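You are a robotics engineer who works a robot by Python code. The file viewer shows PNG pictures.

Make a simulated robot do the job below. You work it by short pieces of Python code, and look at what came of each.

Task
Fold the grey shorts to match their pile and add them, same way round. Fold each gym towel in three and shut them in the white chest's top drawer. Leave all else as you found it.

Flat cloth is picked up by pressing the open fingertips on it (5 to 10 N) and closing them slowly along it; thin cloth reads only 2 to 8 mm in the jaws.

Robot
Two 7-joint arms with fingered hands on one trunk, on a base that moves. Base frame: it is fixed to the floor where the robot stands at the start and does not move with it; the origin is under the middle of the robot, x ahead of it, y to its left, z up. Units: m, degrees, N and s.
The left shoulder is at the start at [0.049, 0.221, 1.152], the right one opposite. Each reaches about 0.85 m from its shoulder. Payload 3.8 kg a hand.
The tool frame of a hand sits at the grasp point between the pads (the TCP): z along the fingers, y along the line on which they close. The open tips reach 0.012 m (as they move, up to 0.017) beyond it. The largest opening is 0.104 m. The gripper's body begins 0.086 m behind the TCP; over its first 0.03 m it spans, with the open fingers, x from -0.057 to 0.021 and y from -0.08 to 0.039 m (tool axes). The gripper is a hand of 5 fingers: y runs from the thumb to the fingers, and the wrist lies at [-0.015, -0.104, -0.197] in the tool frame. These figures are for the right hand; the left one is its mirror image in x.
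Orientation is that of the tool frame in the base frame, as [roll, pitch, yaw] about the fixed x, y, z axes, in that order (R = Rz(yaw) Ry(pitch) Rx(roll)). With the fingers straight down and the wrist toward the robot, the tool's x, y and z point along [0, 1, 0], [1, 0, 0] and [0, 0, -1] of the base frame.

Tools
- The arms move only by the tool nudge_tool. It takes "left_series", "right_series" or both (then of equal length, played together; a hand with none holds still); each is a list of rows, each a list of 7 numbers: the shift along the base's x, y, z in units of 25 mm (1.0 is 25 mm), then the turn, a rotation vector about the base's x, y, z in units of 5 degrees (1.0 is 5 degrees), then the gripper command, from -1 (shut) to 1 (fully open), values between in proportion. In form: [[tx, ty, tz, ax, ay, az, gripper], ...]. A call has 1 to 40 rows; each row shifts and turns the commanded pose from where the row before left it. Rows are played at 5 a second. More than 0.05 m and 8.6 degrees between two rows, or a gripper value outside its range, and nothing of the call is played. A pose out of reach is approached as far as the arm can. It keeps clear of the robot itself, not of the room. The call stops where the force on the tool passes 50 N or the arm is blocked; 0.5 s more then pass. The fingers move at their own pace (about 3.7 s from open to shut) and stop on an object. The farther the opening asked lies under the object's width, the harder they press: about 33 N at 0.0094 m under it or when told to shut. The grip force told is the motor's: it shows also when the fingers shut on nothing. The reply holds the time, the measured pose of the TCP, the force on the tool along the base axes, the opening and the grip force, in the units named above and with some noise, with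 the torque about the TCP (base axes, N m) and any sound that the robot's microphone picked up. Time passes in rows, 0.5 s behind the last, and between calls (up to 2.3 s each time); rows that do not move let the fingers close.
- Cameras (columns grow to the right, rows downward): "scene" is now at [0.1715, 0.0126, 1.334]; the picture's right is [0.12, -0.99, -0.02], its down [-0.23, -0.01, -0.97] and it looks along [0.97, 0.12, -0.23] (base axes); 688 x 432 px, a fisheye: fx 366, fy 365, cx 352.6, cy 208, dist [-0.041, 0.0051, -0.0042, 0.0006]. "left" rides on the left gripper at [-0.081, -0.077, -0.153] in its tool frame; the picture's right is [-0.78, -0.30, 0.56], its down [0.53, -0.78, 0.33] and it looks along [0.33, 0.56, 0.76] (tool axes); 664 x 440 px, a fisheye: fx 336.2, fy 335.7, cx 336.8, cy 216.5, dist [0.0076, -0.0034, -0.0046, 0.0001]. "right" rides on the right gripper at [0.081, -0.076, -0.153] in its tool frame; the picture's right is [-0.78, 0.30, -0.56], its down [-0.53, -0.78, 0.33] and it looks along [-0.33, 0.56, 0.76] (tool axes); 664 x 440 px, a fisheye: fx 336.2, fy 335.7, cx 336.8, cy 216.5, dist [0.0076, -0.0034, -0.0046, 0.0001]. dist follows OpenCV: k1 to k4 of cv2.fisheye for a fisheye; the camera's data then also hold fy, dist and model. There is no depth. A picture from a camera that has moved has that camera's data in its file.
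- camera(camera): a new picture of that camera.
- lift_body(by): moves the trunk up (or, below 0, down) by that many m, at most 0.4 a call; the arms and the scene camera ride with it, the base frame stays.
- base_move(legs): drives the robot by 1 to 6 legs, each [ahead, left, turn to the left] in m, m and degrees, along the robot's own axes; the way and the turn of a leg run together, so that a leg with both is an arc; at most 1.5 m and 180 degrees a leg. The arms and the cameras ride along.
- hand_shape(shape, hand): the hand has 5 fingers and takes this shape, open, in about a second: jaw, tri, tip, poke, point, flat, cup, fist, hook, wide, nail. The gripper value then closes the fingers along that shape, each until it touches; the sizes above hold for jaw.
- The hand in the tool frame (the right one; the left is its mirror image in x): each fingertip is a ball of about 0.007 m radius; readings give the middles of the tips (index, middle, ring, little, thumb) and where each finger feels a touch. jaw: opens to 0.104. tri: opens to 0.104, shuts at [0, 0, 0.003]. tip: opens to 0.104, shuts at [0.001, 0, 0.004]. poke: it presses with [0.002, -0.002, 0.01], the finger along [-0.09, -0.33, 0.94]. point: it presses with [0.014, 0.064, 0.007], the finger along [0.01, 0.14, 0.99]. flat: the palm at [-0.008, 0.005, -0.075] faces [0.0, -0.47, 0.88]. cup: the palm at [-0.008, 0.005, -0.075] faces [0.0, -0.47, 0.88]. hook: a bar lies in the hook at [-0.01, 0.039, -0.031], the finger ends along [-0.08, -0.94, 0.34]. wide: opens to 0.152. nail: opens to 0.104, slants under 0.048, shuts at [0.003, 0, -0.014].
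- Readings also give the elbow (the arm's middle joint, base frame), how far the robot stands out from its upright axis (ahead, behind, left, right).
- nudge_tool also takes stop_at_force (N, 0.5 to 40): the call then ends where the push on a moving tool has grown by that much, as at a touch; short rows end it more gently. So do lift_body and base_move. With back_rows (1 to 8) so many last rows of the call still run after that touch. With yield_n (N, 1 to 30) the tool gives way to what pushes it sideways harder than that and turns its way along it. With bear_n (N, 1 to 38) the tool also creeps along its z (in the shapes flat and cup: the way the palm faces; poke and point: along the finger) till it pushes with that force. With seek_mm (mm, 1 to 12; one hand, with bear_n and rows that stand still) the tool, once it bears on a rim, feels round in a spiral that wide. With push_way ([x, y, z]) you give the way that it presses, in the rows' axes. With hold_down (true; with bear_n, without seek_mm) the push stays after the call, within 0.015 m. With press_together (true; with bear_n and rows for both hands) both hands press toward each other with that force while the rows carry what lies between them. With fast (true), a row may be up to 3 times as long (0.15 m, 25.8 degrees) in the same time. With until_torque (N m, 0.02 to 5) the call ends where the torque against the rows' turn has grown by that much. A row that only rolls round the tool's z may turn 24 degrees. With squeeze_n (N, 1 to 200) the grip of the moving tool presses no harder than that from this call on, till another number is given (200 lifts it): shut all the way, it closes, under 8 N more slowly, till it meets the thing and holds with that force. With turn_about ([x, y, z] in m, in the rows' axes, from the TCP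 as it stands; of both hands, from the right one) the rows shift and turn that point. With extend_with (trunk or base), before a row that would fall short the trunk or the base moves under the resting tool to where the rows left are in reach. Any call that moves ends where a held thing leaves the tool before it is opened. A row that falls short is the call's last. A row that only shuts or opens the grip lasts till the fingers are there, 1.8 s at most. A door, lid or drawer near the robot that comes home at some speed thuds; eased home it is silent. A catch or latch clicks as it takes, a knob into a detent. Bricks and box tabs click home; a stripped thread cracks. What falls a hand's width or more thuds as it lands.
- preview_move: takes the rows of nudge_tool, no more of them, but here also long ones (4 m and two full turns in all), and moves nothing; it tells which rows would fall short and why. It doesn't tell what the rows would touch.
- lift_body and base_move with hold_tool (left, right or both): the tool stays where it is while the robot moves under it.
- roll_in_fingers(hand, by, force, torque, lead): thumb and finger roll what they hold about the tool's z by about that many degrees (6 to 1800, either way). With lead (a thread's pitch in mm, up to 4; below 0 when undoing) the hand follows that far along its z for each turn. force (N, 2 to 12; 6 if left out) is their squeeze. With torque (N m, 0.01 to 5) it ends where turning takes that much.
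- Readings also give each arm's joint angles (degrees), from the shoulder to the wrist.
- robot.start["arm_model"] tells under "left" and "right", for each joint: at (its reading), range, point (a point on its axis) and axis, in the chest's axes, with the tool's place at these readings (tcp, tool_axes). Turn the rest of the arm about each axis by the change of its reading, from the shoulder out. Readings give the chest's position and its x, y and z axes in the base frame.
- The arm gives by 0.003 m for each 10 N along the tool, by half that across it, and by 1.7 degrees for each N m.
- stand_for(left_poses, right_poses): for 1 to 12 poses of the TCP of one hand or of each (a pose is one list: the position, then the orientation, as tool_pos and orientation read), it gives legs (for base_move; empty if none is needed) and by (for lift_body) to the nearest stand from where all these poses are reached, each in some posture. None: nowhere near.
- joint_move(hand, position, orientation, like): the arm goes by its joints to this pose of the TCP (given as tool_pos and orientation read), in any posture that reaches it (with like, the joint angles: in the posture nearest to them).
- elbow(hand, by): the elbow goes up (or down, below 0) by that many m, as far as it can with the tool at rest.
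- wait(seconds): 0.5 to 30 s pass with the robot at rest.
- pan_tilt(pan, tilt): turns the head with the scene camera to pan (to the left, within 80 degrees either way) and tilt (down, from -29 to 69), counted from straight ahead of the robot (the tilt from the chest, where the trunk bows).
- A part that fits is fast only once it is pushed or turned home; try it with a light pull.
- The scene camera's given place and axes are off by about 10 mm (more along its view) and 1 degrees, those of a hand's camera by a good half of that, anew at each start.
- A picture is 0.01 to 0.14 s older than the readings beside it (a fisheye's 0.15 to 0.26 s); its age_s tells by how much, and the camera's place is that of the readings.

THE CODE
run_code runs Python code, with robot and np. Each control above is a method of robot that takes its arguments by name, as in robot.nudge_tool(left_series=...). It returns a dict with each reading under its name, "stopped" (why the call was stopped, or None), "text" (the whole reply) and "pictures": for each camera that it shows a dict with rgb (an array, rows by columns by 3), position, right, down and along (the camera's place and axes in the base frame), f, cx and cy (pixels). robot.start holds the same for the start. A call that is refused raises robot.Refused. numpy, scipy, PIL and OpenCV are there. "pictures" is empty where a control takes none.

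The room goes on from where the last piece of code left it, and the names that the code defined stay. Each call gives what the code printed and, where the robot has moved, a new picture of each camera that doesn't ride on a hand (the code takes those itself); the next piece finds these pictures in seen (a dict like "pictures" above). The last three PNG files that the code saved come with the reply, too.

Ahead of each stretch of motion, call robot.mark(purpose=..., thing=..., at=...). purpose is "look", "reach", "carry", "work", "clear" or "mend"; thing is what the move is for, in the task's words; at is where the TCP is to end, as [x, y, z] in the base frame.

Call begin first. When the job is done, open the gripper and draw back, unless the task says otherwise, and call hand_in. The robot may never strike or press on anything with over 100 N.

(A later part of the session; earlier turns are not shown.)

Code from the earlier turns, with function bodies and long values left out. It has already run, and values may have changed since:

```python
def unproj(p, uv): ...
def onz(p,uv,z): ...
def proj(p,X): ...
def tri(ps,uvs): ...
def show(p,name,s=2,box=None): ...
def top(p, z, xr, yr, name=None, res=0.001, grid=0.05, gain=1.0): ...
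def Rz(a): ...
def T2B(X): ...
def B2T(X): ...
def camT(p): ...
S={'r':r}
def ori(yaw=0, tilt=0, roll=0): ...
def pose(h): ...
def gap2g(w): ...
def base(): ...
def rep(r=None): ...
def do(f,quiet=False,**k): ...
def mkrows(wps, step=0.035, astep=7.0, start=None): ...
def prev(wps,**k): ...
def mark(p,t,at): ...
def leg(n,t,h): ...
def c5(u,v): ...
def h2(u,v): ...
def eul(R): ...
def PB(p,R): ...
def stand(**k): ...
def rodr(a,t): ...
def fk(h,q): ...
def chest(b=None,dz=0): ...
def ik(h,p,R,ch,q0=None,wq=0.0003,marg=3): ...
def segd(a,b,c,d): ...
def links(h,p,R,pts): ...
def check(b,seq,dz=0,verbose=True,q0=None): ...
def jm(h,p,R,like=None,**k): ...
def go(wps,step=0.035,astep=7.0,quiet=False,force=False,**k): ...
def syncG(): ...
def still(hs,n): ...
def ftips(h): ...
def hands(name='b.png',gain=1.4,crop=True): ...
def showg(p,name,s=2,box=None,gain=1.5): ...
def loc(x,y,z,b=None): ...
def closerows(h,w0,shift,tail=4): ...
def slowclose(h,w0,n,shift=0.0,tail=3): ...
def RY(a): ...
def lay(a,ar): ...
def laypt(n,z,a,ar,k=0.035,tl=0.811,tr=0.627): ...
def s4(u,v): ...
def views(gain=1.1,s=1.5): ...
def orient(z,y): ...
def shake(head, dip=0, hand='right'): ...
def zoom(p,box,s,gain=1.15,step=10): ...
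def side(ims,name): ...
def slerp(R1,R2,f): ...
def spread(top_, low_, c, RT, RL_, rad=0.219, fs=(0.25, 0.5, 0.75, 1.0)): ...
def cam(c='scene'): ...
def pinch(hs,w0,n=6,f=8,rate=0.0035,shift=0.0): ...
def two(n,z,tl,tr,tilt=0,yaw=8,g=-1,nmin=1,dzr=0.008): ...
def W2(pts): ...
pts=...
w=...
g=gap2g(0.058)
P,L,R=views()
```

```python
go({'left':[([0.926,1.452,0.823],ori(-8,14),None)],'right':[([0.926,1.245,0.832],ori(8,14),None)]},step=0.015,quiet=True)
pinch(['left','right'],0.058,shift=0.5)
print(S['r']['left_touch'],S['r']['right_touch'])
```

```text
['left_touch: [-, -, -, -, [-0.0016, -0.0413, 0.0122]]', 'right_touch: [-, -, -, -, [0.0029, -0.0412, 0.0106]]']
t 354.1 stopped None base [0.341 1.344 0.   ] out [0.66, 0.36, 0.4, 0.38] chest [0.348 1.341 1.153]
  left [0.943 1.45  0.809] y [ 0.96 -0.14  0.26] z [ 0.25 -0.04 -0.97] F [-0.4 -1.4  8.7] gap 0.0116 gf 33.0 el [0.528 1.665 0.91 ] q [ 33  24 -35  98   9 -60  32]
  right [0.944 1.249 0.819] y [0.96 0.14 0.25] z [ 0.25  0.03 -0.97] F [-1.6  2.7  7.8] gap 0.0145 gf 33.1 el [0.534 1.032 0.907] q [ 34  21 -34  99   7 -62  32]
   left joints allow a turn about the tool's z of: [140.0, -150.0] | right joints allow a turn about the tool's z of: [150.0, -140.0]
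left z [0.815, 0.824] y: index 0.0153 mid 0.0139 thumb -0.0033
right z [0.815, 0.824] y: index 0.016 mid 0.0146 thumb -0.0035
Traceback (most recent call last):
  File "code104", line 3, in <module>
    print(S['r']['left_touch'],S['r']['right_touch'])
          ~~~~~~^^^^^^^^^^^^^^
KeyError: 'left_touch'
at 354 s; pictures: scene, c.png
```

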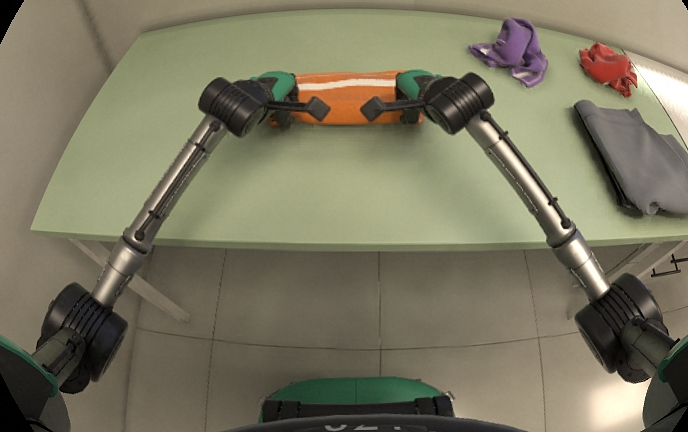

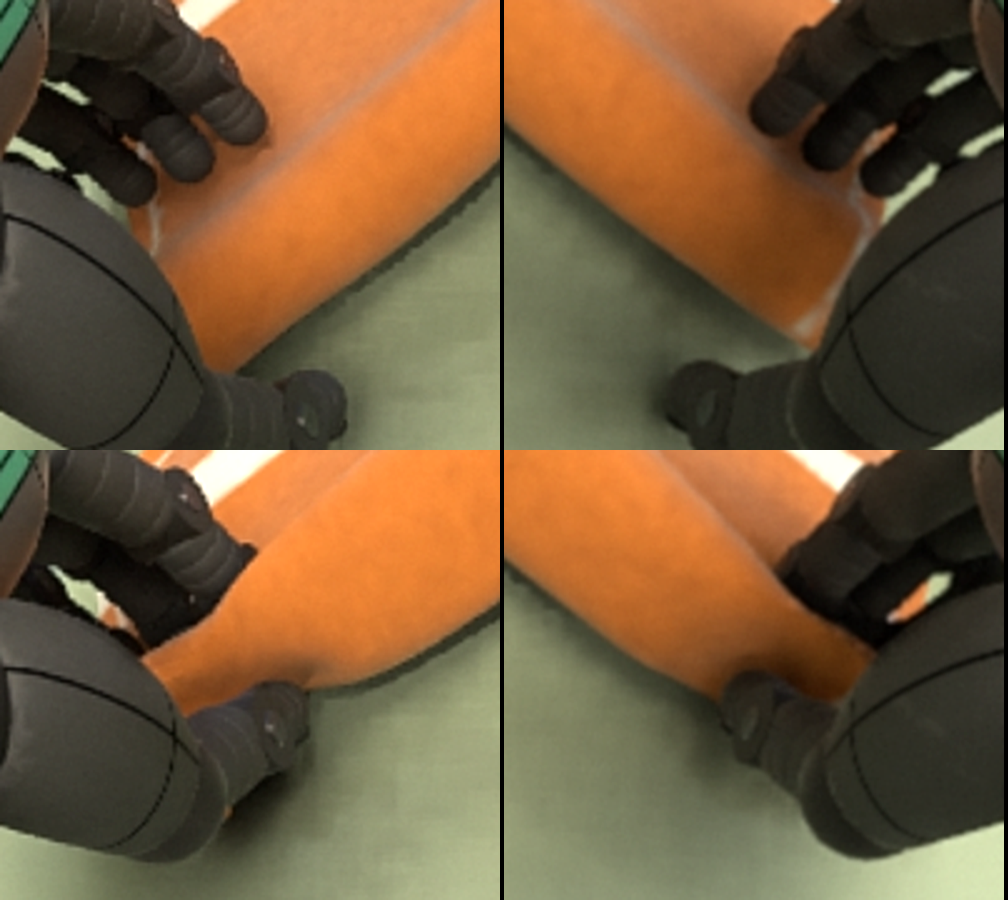

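```python
mark('carry','orange gym towel',[0.57,0.283,0.69])
go(W2([two(0.95,0.87,1.450,1.247,tilt=18),two(0.95,0.96,1.450,1.247,tilt=18),two(0.92,1.06,1.448,1.245,tilt=18)]),step=0.028)
P,L,R=views()
```

```text
t 357.1 stopped None base [0.341 1.344 0.   ] out [0.63, 0.36, 0.38, 0.37] chest [0.35  1.341 1.153]
  left [0.92  1.447 1.053] y [ 0.95 -0.13  0.3 ] z [ 0.29 -0.04 -0.96] F [ 0.4 -2.5 -0.9] gap 0.0106 gf 33.1 el [0.609 1.657 0.979] q [ 55  21 -28 114  21 -93  29]
  right [0.921 1.245 1.061] y [0.95 0.13 0.3 ] z [ 0.29  0.04 -0.95] F [-0.5  3.  -0.5] gap 0.0083 gf 33.1 el [0.616 1.041 0.977] q [ 55  18 -27 113  19 -95  28]
   left joints allow a turn about the tool's z of: [200.0, -40.0] | right joints allow a turn about the tool's z of: [40.0, -200.0]
at 357 s; pictures: scene, a.png, b.png
```

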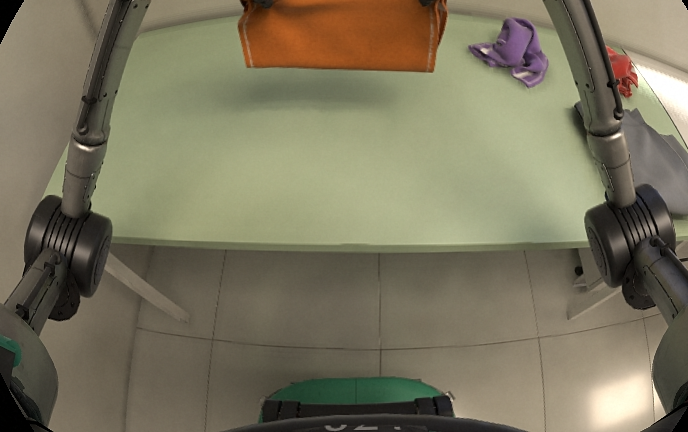

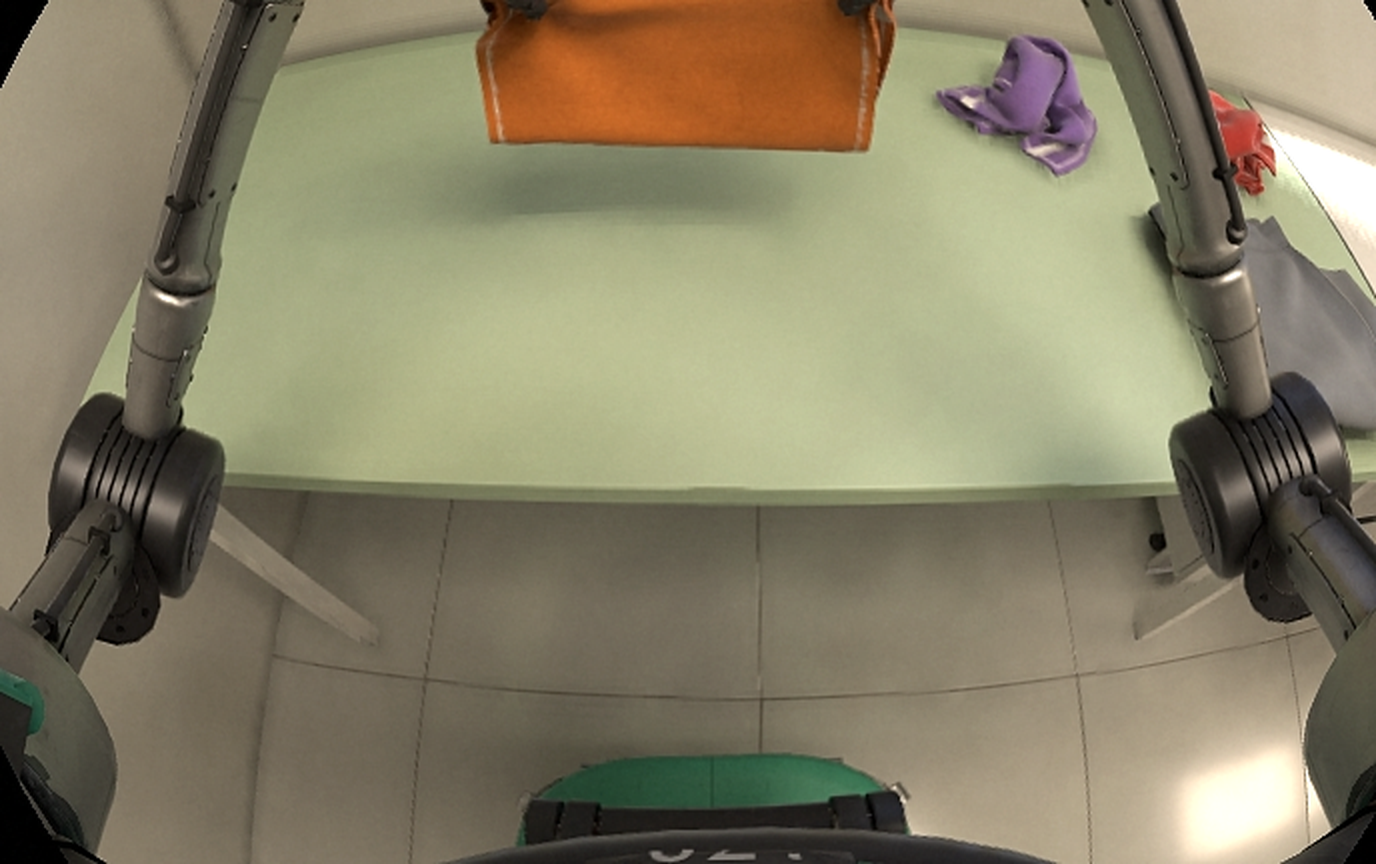

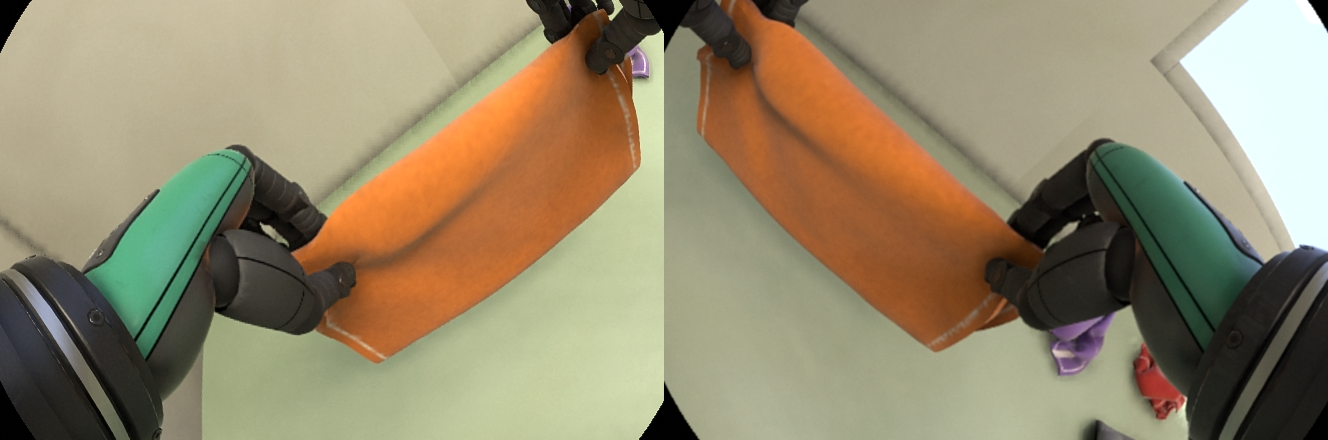

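```python
print(tri([P,L],[(492/2,143/2),(382,362)]),tri([P,R],[(868/2,152/2),(937-664,351)]))
b=base()
l1=leg(0.11,0.9,0.0)
do('base_move',legs=[l1,[0.0,-0.73,0.0]])
P,L,R=views()
```

```text
(array([0.925, 1.498, 0.938]), [3.8807430021589293, 7.0958995397314615]) (array([0.922, 1.217, 0.933]), [3.533599443286208, 6.348369445452599])
t 366.5 stopped None base [ 0.092  0.163 -1.3  ] out [0.63, 0.39, 0.38, 0.37] chest [0.103 0.165 1.153]
  left [0.676 0.257 1.054] y [ 0.94 -0.16  0.3 ] z [ 0.29 -0.05 -0.96] F [ 0.2 -3.  -0.8] gap 0.0106 gf 32.6 el [0.37  0.473 0.979] q [ 55  21 -28 114  21 -93  29]
  right [0.671 0.053 1.061] y [0.95 0.11 0.3 ] z [ 0.29  0.03 -0.96] F [ 0.   3.3 -0.8] gap 0.0083 gf 32.5 el [ 0.361 -0.142  0.977] q [ 55  18 -27 113  19 -95  28]
at 367 s; pictures: scene, a.png, b.png
```

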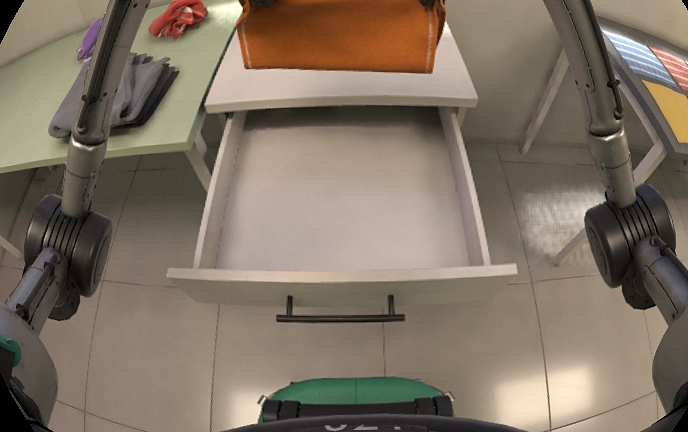

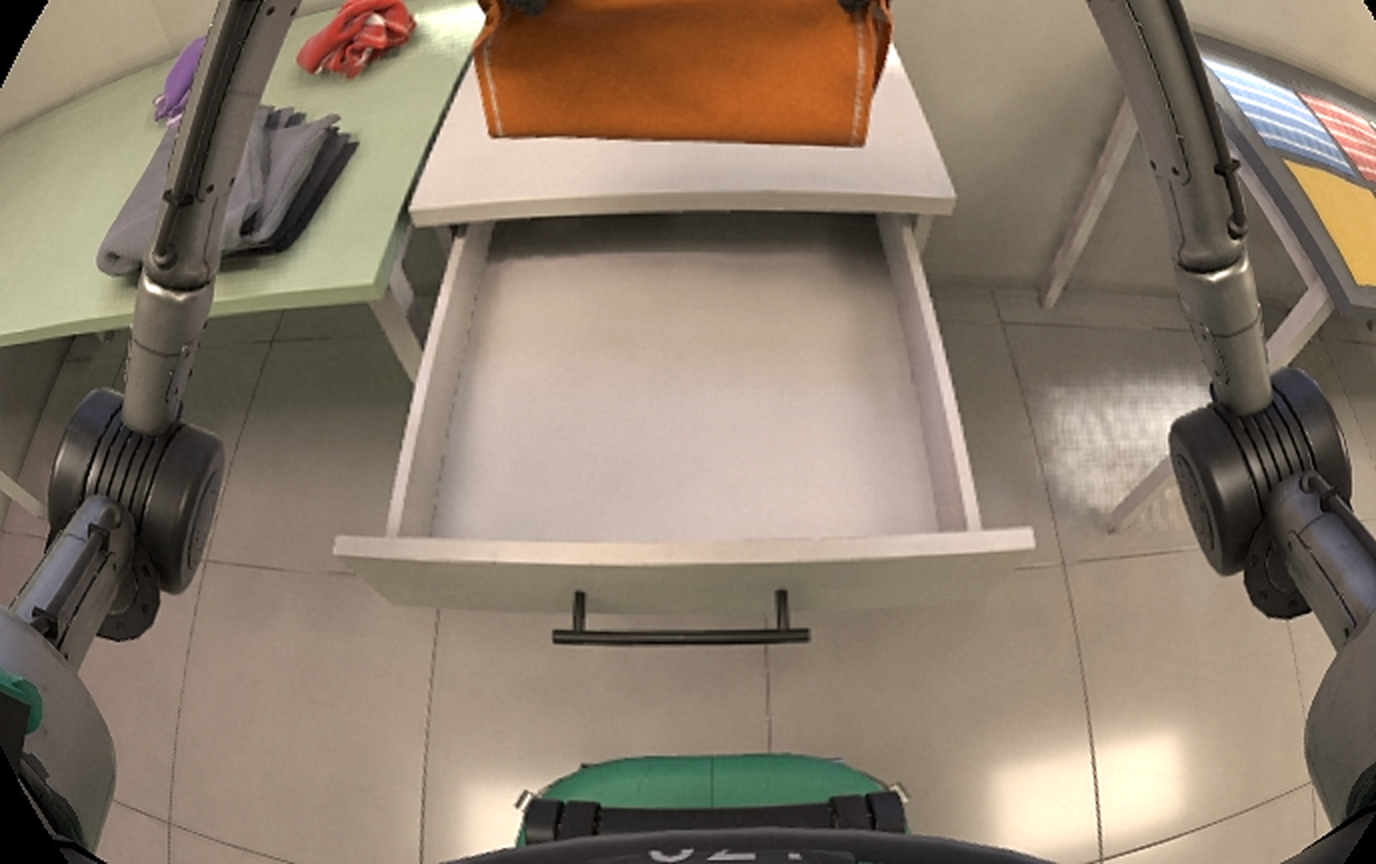

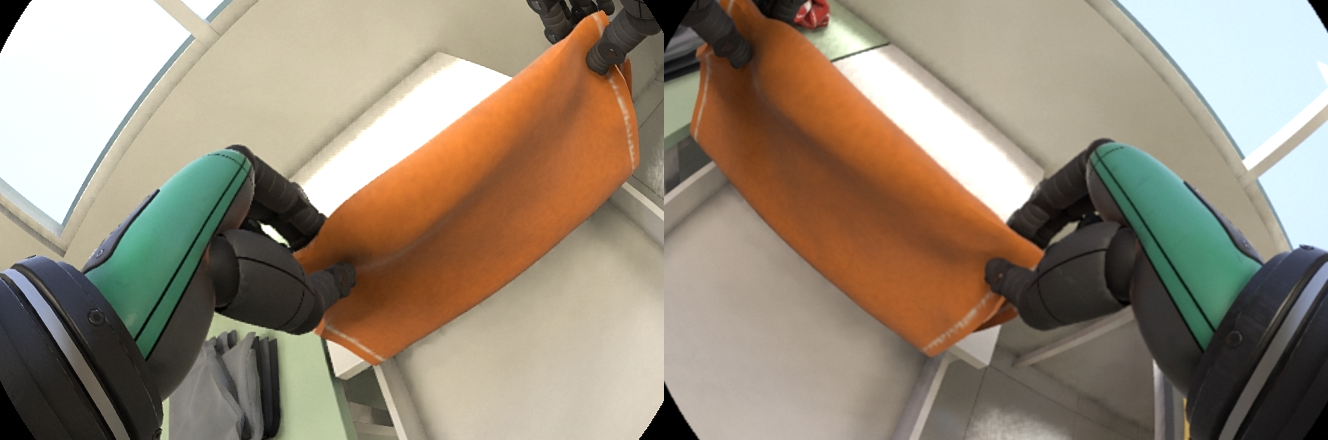

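```python
print('front panel top',onz(P,np.array([(336,537),(1030,527),(335,554),(1033,548)])/2,0.78))
print('wall tops inner',onz(P,np.array([(401,536),(464,228),(968,529),(903,220)])/2,0.75))
print('chest top',onz(P,np.array([(410,209),(955,197)])/2,0.80))
for z in (0.65,0.667,0.68): print('floor',z,onz(P,np.array([(432,536),(487,265),(940,529),(886,255)])/2,z))
print('handle',onz(P,np.array([(555,637),(808,635)])/2,0.712))
```

```text
front panel top [[ 0.432  0.442  0.78 ]
 [ 0.43  -0.089  0.78 ]
 [ 0.417  0.44   0.78 ]
 [ 0.413 -0.088  0.78 ]]
wall tops inner [[ 0.447  0.398  0.75 ]
 [ 0.796  0.404  0.75 ]
 [ 0.445 -0.049  0.75 ]
 [ 0.794 -0.059  0.75 ]]
chest top [[ 0.777  0.447  0.8  ]
 [ 0.778 -0.102  0.8  ]]
floor 0.65 [[ 0.49   0.412  0.65 ]
 [ 0.837  0.408  0.65 ]
 [ 0.488 -0.063  0.65 ]
 [ 0.841 -0.068  0.65 ]]
floor 0.667 [[ 0.483  0.405  0.667]
 [ 0.82   0.401  0.667]
 [ 0.481 -0.056  0.667]
 [ 0.824 -0.061  0.667]]
floor 0.68 [[ 0.477  0.4    0.68 ]
 [ 0.807  0.396  0.68 ]
 [ 0.475 -0.052  0.68 ]
 [ 0.811 -0.056  0.68 ]]
handle [[0.38  0.274 0.712]
 [0.378 0.08  0.712]]
at 367 s; pictures: none, as the robot has not moved
```

```python
mark('carry','orange gym towel',[0.605,0.263,0.705])
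tl,tr=0.263,0.064
pts=[two(0.715,0.95,tl,tr,tilt=16),two(0.722,0.825,tl,tr,tilt=14),two(0.705,0.79,tl,tr,tilt=14),two(0.665,0.75,tl,tr,tilt=14),two(0.63,0.725,tl,tr,tilt=14)]
go(W2(pts[:2]),step=0.03,quiet=True)
go(W2(pts[2:]),step=0.018)
P,L,R=views()
```

```text
t 372.3 stopped None base [ 0.092  0.163 -1.3  ] out [0.58, 0.39, 0.41, 0.39] chest [0.103 0.164 1.153]
  left [0.63  0.263 0.725] y [ 0.96 -0.13  0.24] z [ 0.24 -0.03 -0.97] F [ 0.1 -0.  -0.4] gap 0.005 gf 32.8 el [0.22  0.494 0.886] q [ 18  26 -35 103  -4 -53  40]
  right [0.629 0.064 0.733] y [0.96 0.13 0.24] z [ 0.24  0.03 -0.97] F [ 0.2  0.2 -0.5] gap 0.0076 gf 32.8 el [ 0.212 -0.157  0.882] q [ 19  23 -36 103  -2 -54  36]
   left joints allow a turn about the tool's z of: [220.0, -80.0] | right joints allow a turn about the tool's z of: [70.0, -210.0]
at 372 s; pictures: scene, a.png, b.png
```

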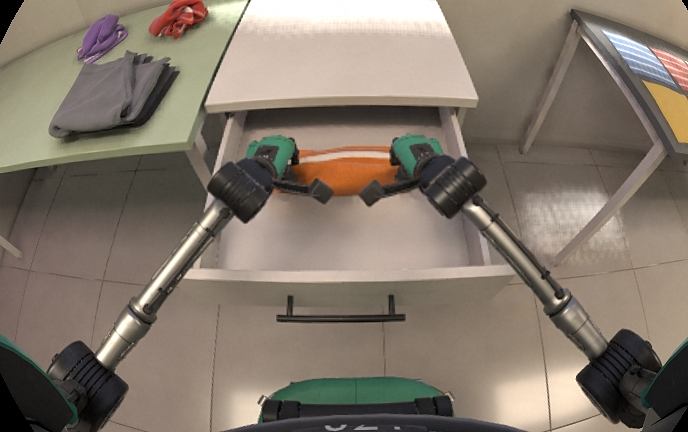

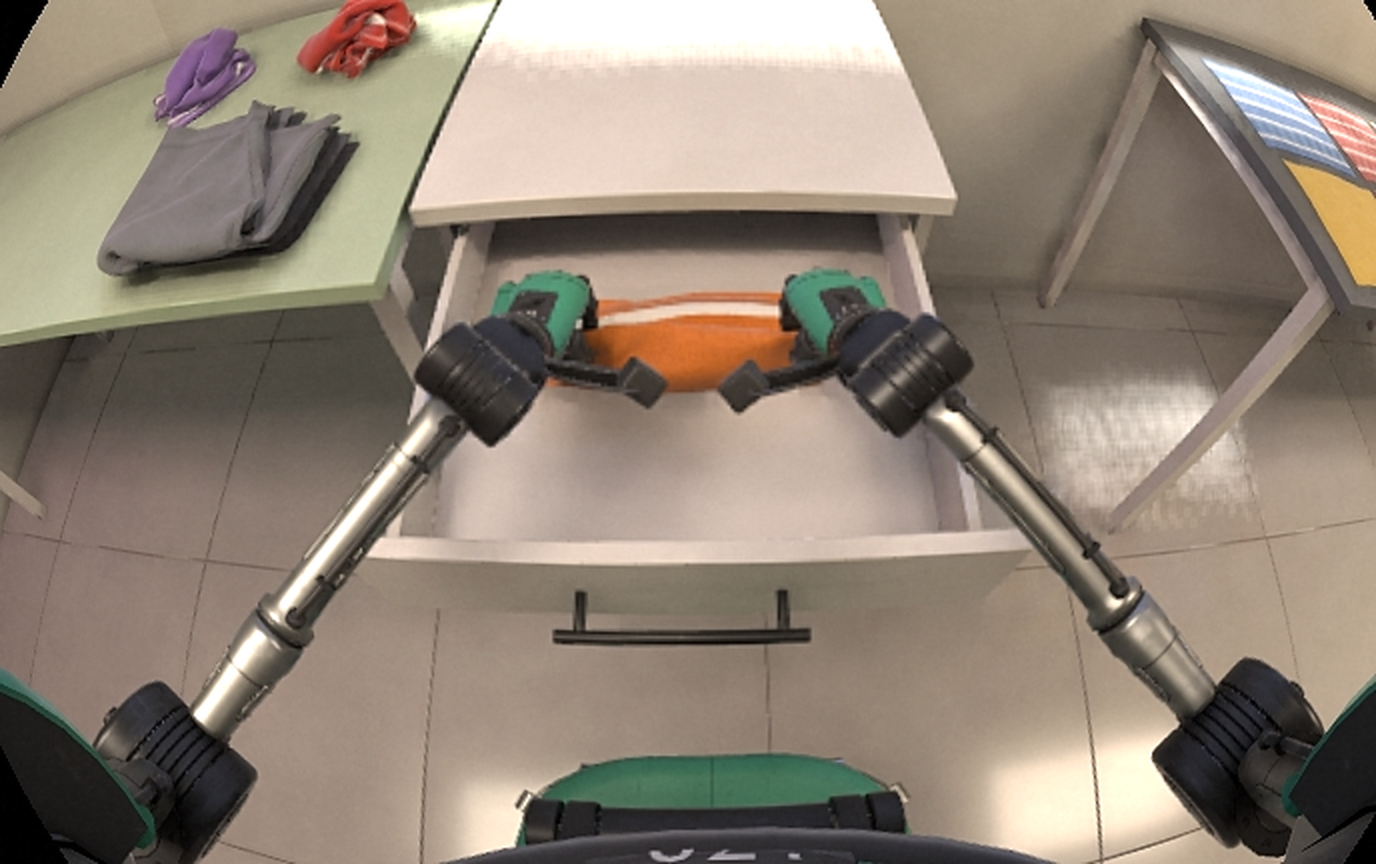

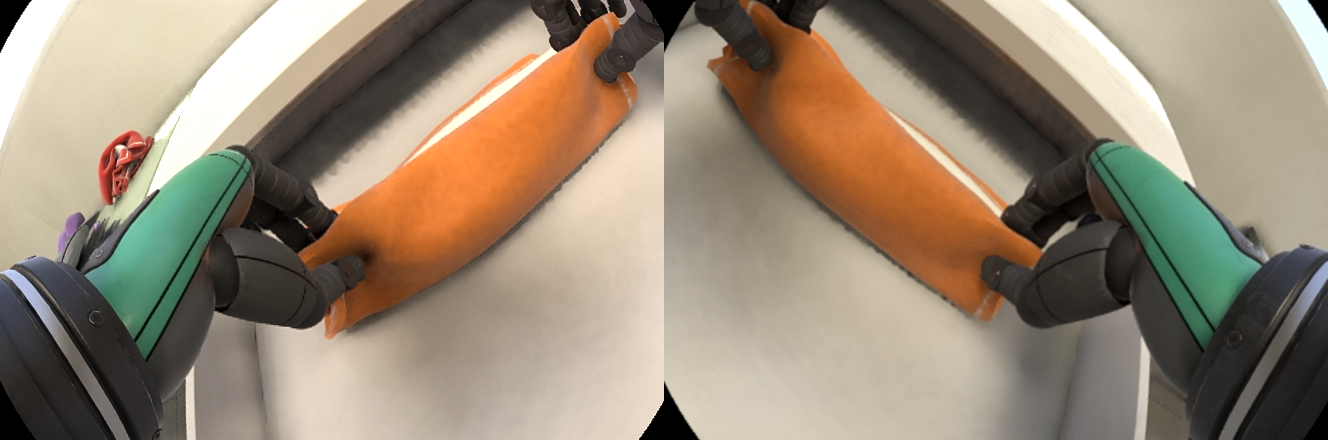

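```python
go(W2([two(0.60,0.697,tl,tr,tilt=17)]),step=0.008,stop_at_force=5)
P,L,R=views()
```

```text
t 374.5 stopped None base [ 0.092  0.163 -1.3  ] out [0.55, 0.39, 0.41, 0.4] chest [0.103 0.164 1.154]
  left [0.6   0.262 0.698] y [ 0.95 -0.14  0.29] z [ 0.29 -0.04 -0.96] F [ 0.6 -0.1 -0.3] gap 0.005 gf 32.5 el [0.186 0.5   0.881] q [ 10  27 -36 105 -12 -47  46]
  right [0.601 0.064 0.705] y [0.95 0.14 0.3 ] z [ 0.29  0.04 -0.95] F [0.3 0.  0.2] gap 0.0076 gf 33.0 el [ 0.175 -0.16   0.876] q [ 11  24 -35 104 -11 -46  41]
   left joints allow a turn about the tool's z of: [60.0, -70.0] | right joints allow a turn about the tool's z of: [60.0, -240.0]
at 374 s; pictures: scene, a.png, b.png
```

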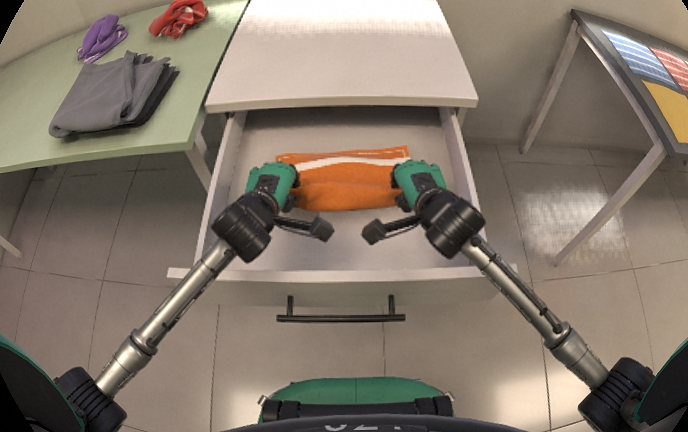

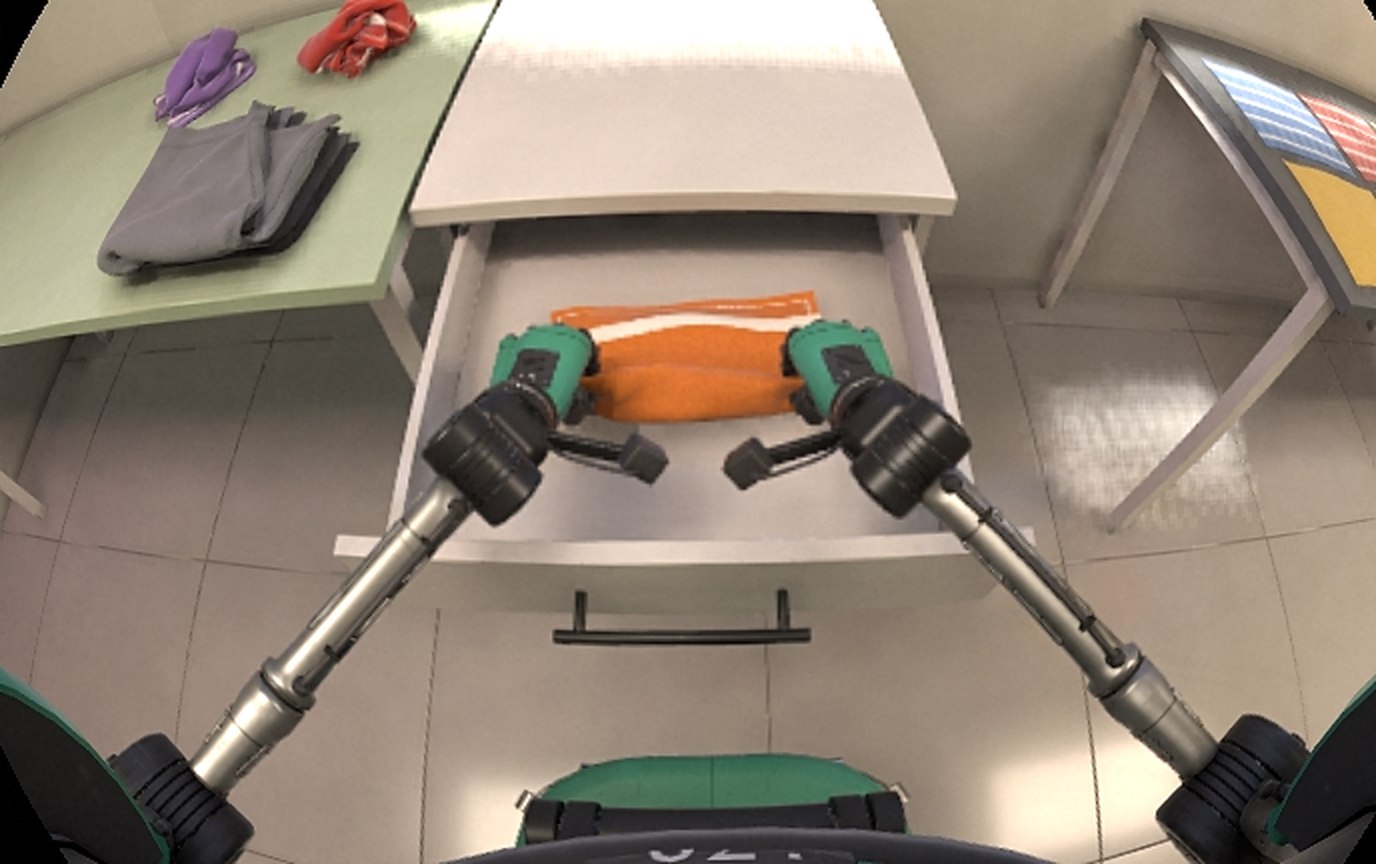

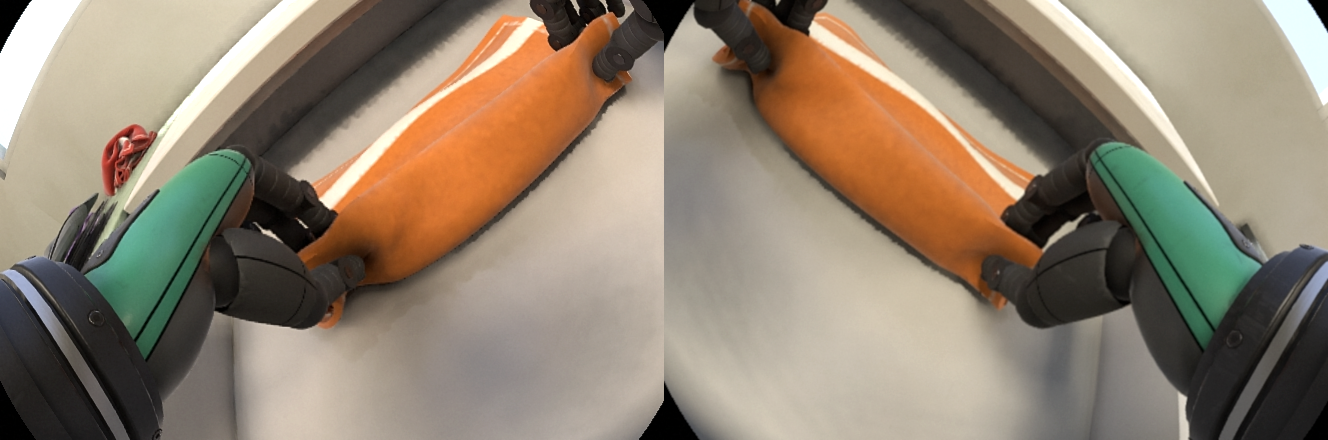

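```python
mark('clear','orange gym towel',[0.58,0.28,0.95])
g=gap2g(0.045)
go(W2([two(0.578,0.698,tl,tr,tilt=10,g=g,nmin=8),two(0.565,0.712,tl,tr,tilt=8,g=g,nmin=3),two(0.57,0.76,tl,tr,tilt=8,g=g)]),step=0.02,quiet=True)
go(W2([two(0.60,0.93,tl+0.06,tr-0.04,tilt=12,g=g)]),step=0.04)
P,L,R=views()
top(P,0.69,(0.42,0.85),(-0.08,0.44),'c.png',res=0.0007)
```

```text
t 380.0 stopped None base [ 0.092  0.163 -1.3  ] out [0.57, 0.39, 0.46, 0.42] chest [0.103 0.164 1.153]
  left [0.6   0.323 0.93 ] y [ 0.97 -0.14  0.21] z [ 0.21 -0.02 -0.98] F [-0.1 -0.3 -0.4] gap 0.0429 gf 0.0 el [0.255 0.548 0.929] q [ 27  36 -20 130  22 -84  31]
  right [0.6   0.024 0.937] y [0.97 0.13 0.21] z [ 0.21  0.03 -0.98] F [-0.2  0.  -0.4] gap 0.0432 gf 0.2 el [ 0.26  -0.189  0.916] q [ 31  28 -24 128  18 -88  29]
   left joints allow a turn about the tool's z of: [220.0, -50.0] | right joints allow a turn about the tool's z of: [70.0, -220.0]
at 380 s; pictures: scene, a.png, b.png, c.png
```

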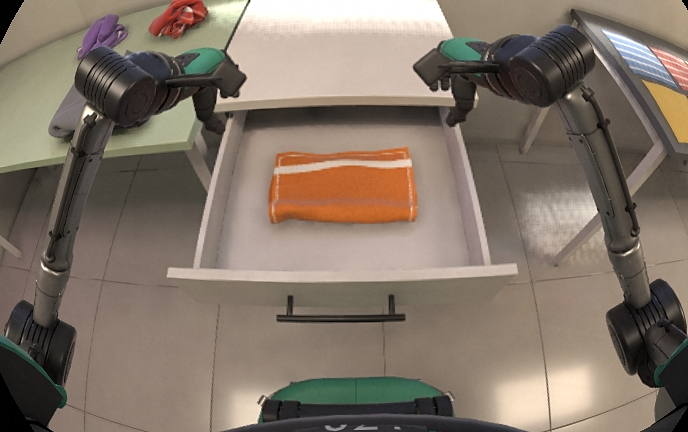

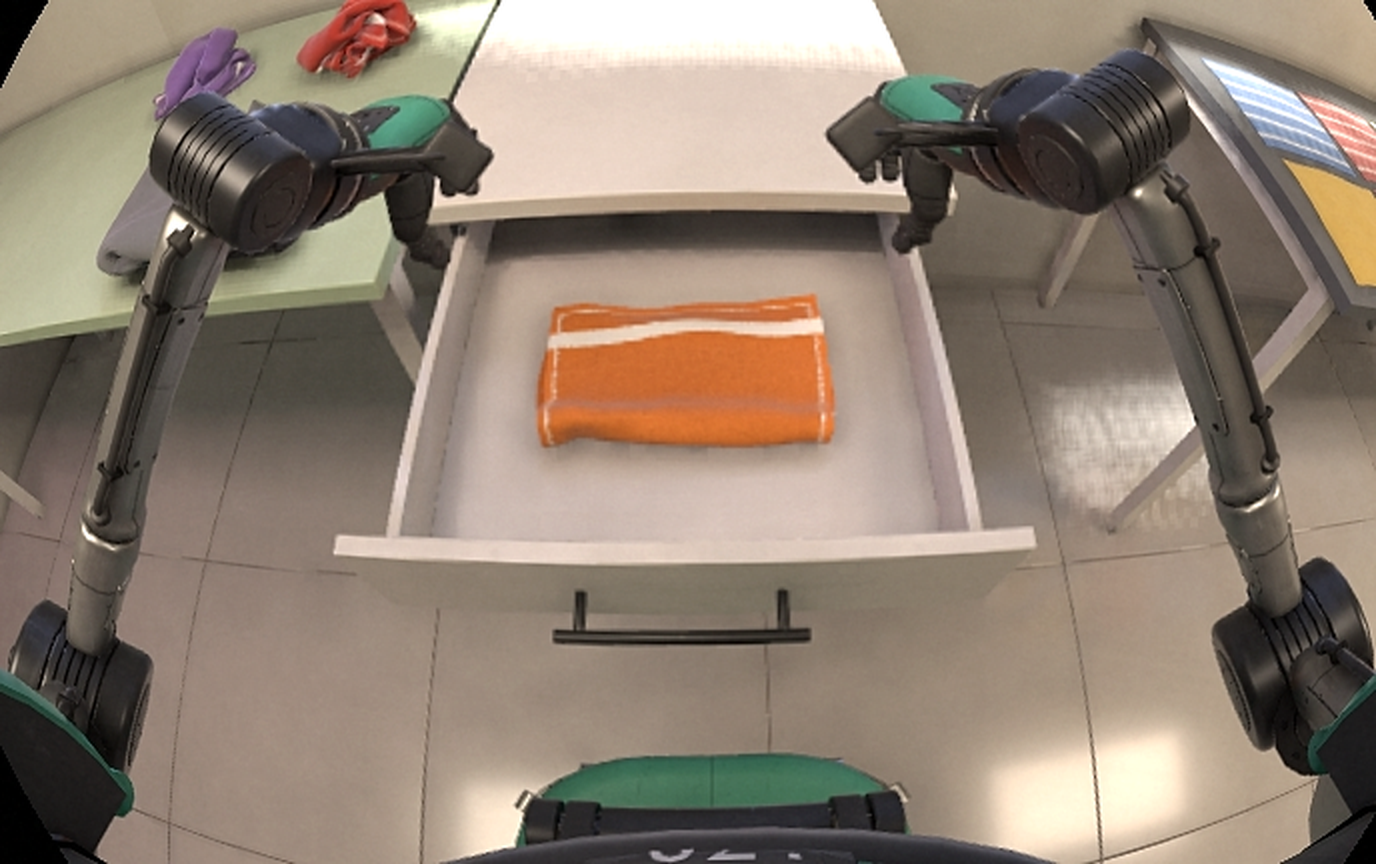

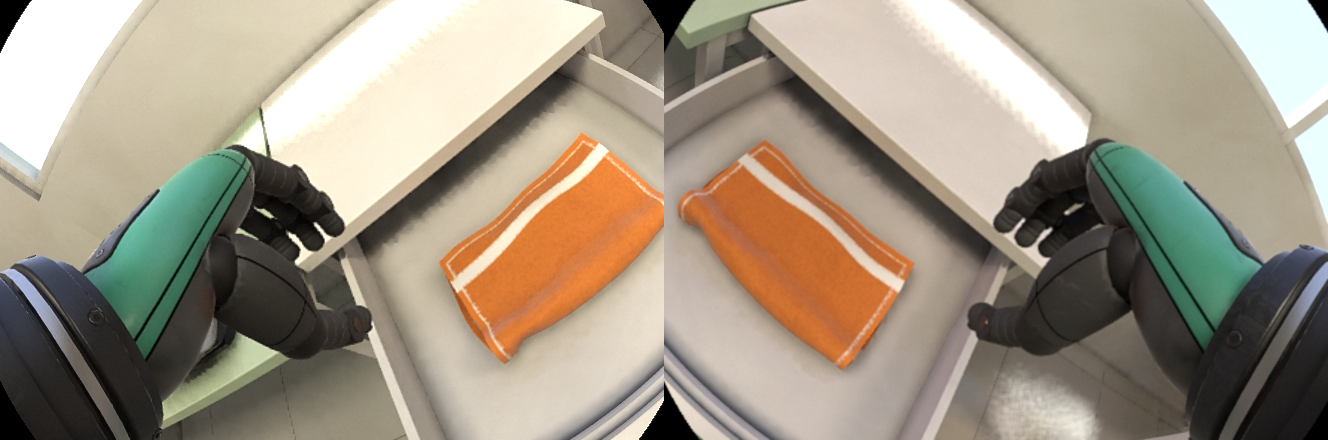

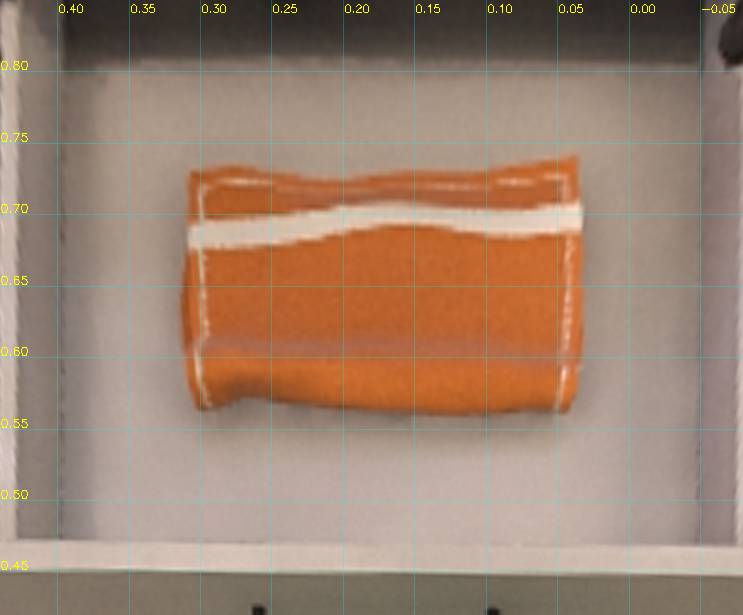

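```python
P_dr=P
mark('reach','purple gym towel',[0.95,1.15,0.93])
do('base_move',legs=[leg(0.10,0.80,-1.3),[0.33,0.2,1.3]])
P,L,R=views()
```

```text
t 387.1 stopped None base [0.435 0.984 0.   ] out [0.57, 0.36, 0.46, 0.42] chest [0.448 0.986 1.153]
  left [0.941 1.157 0.93 ] y [ 0.97 -0.11  0.21] z [ 0.21 -0.02 -0.98] F [ 0.1 -0.1 -0.5] gap 0.0429 gf 0.1 el [0.589 1.373 0.929] q [ 27  36 -20 130  22 -84  31]
  right [0.948 0.858 0.937] y [0.97 0.16 0.21] z [ 0.2   0.04 -0.98] F [ 0.1  0.2 -0.5] gap 0.0432 gf 0.0 el [0.613 0.636 0.916] q [ 31  28 -24 128  18 -88  29]
at 387 s; pictures: scene, a.png, b.png
```

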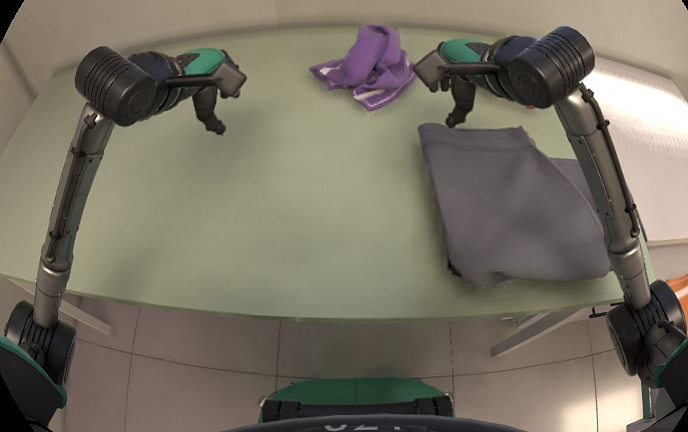

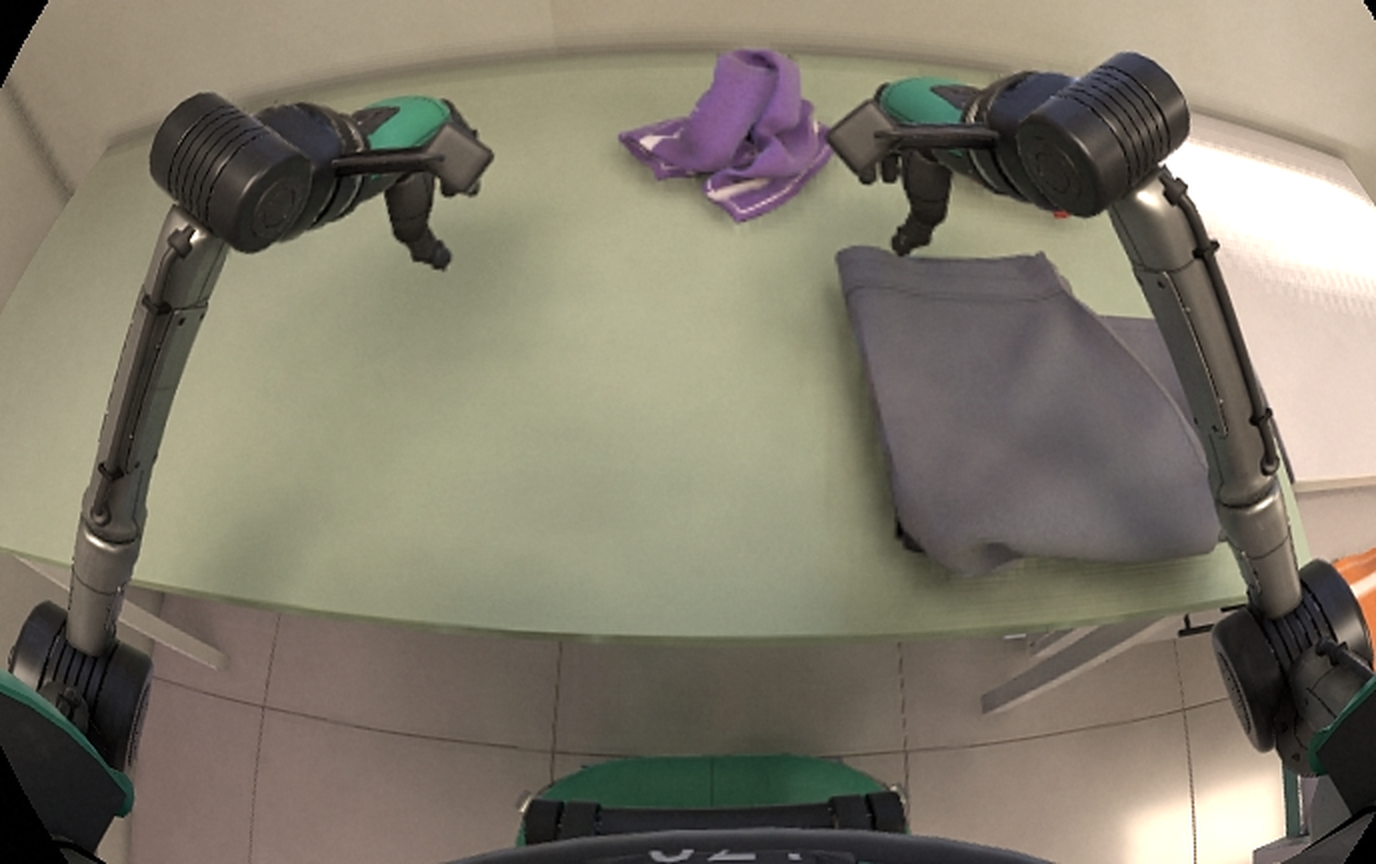

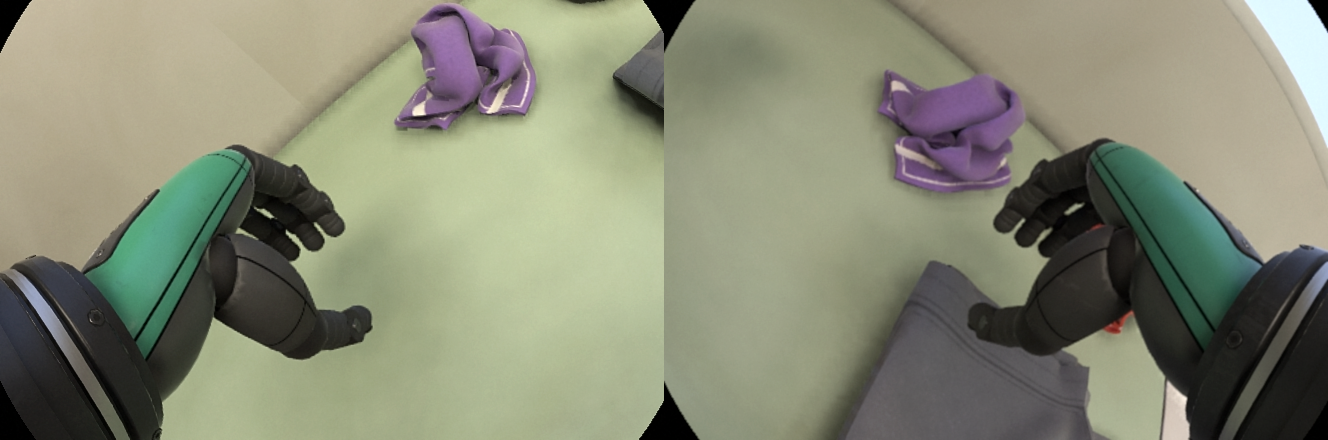

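```python
side([zoom(L,(385,0,545,140),5),zoom(R,(205,60,365,200),5)],'a.png')
showg(P,'b.png',8,(300,15,430,120),1.3)
side([top(x,z,(1.0,1.34),(0.8,1.12),None,res=0.0006,grid=0.02,gain=1.2) for x,z in ((L,0.803),(R,0.813),(P,0.803))],'c.png')
```

```text
at 387 s; pictures: a.png, b.png, c.png
```

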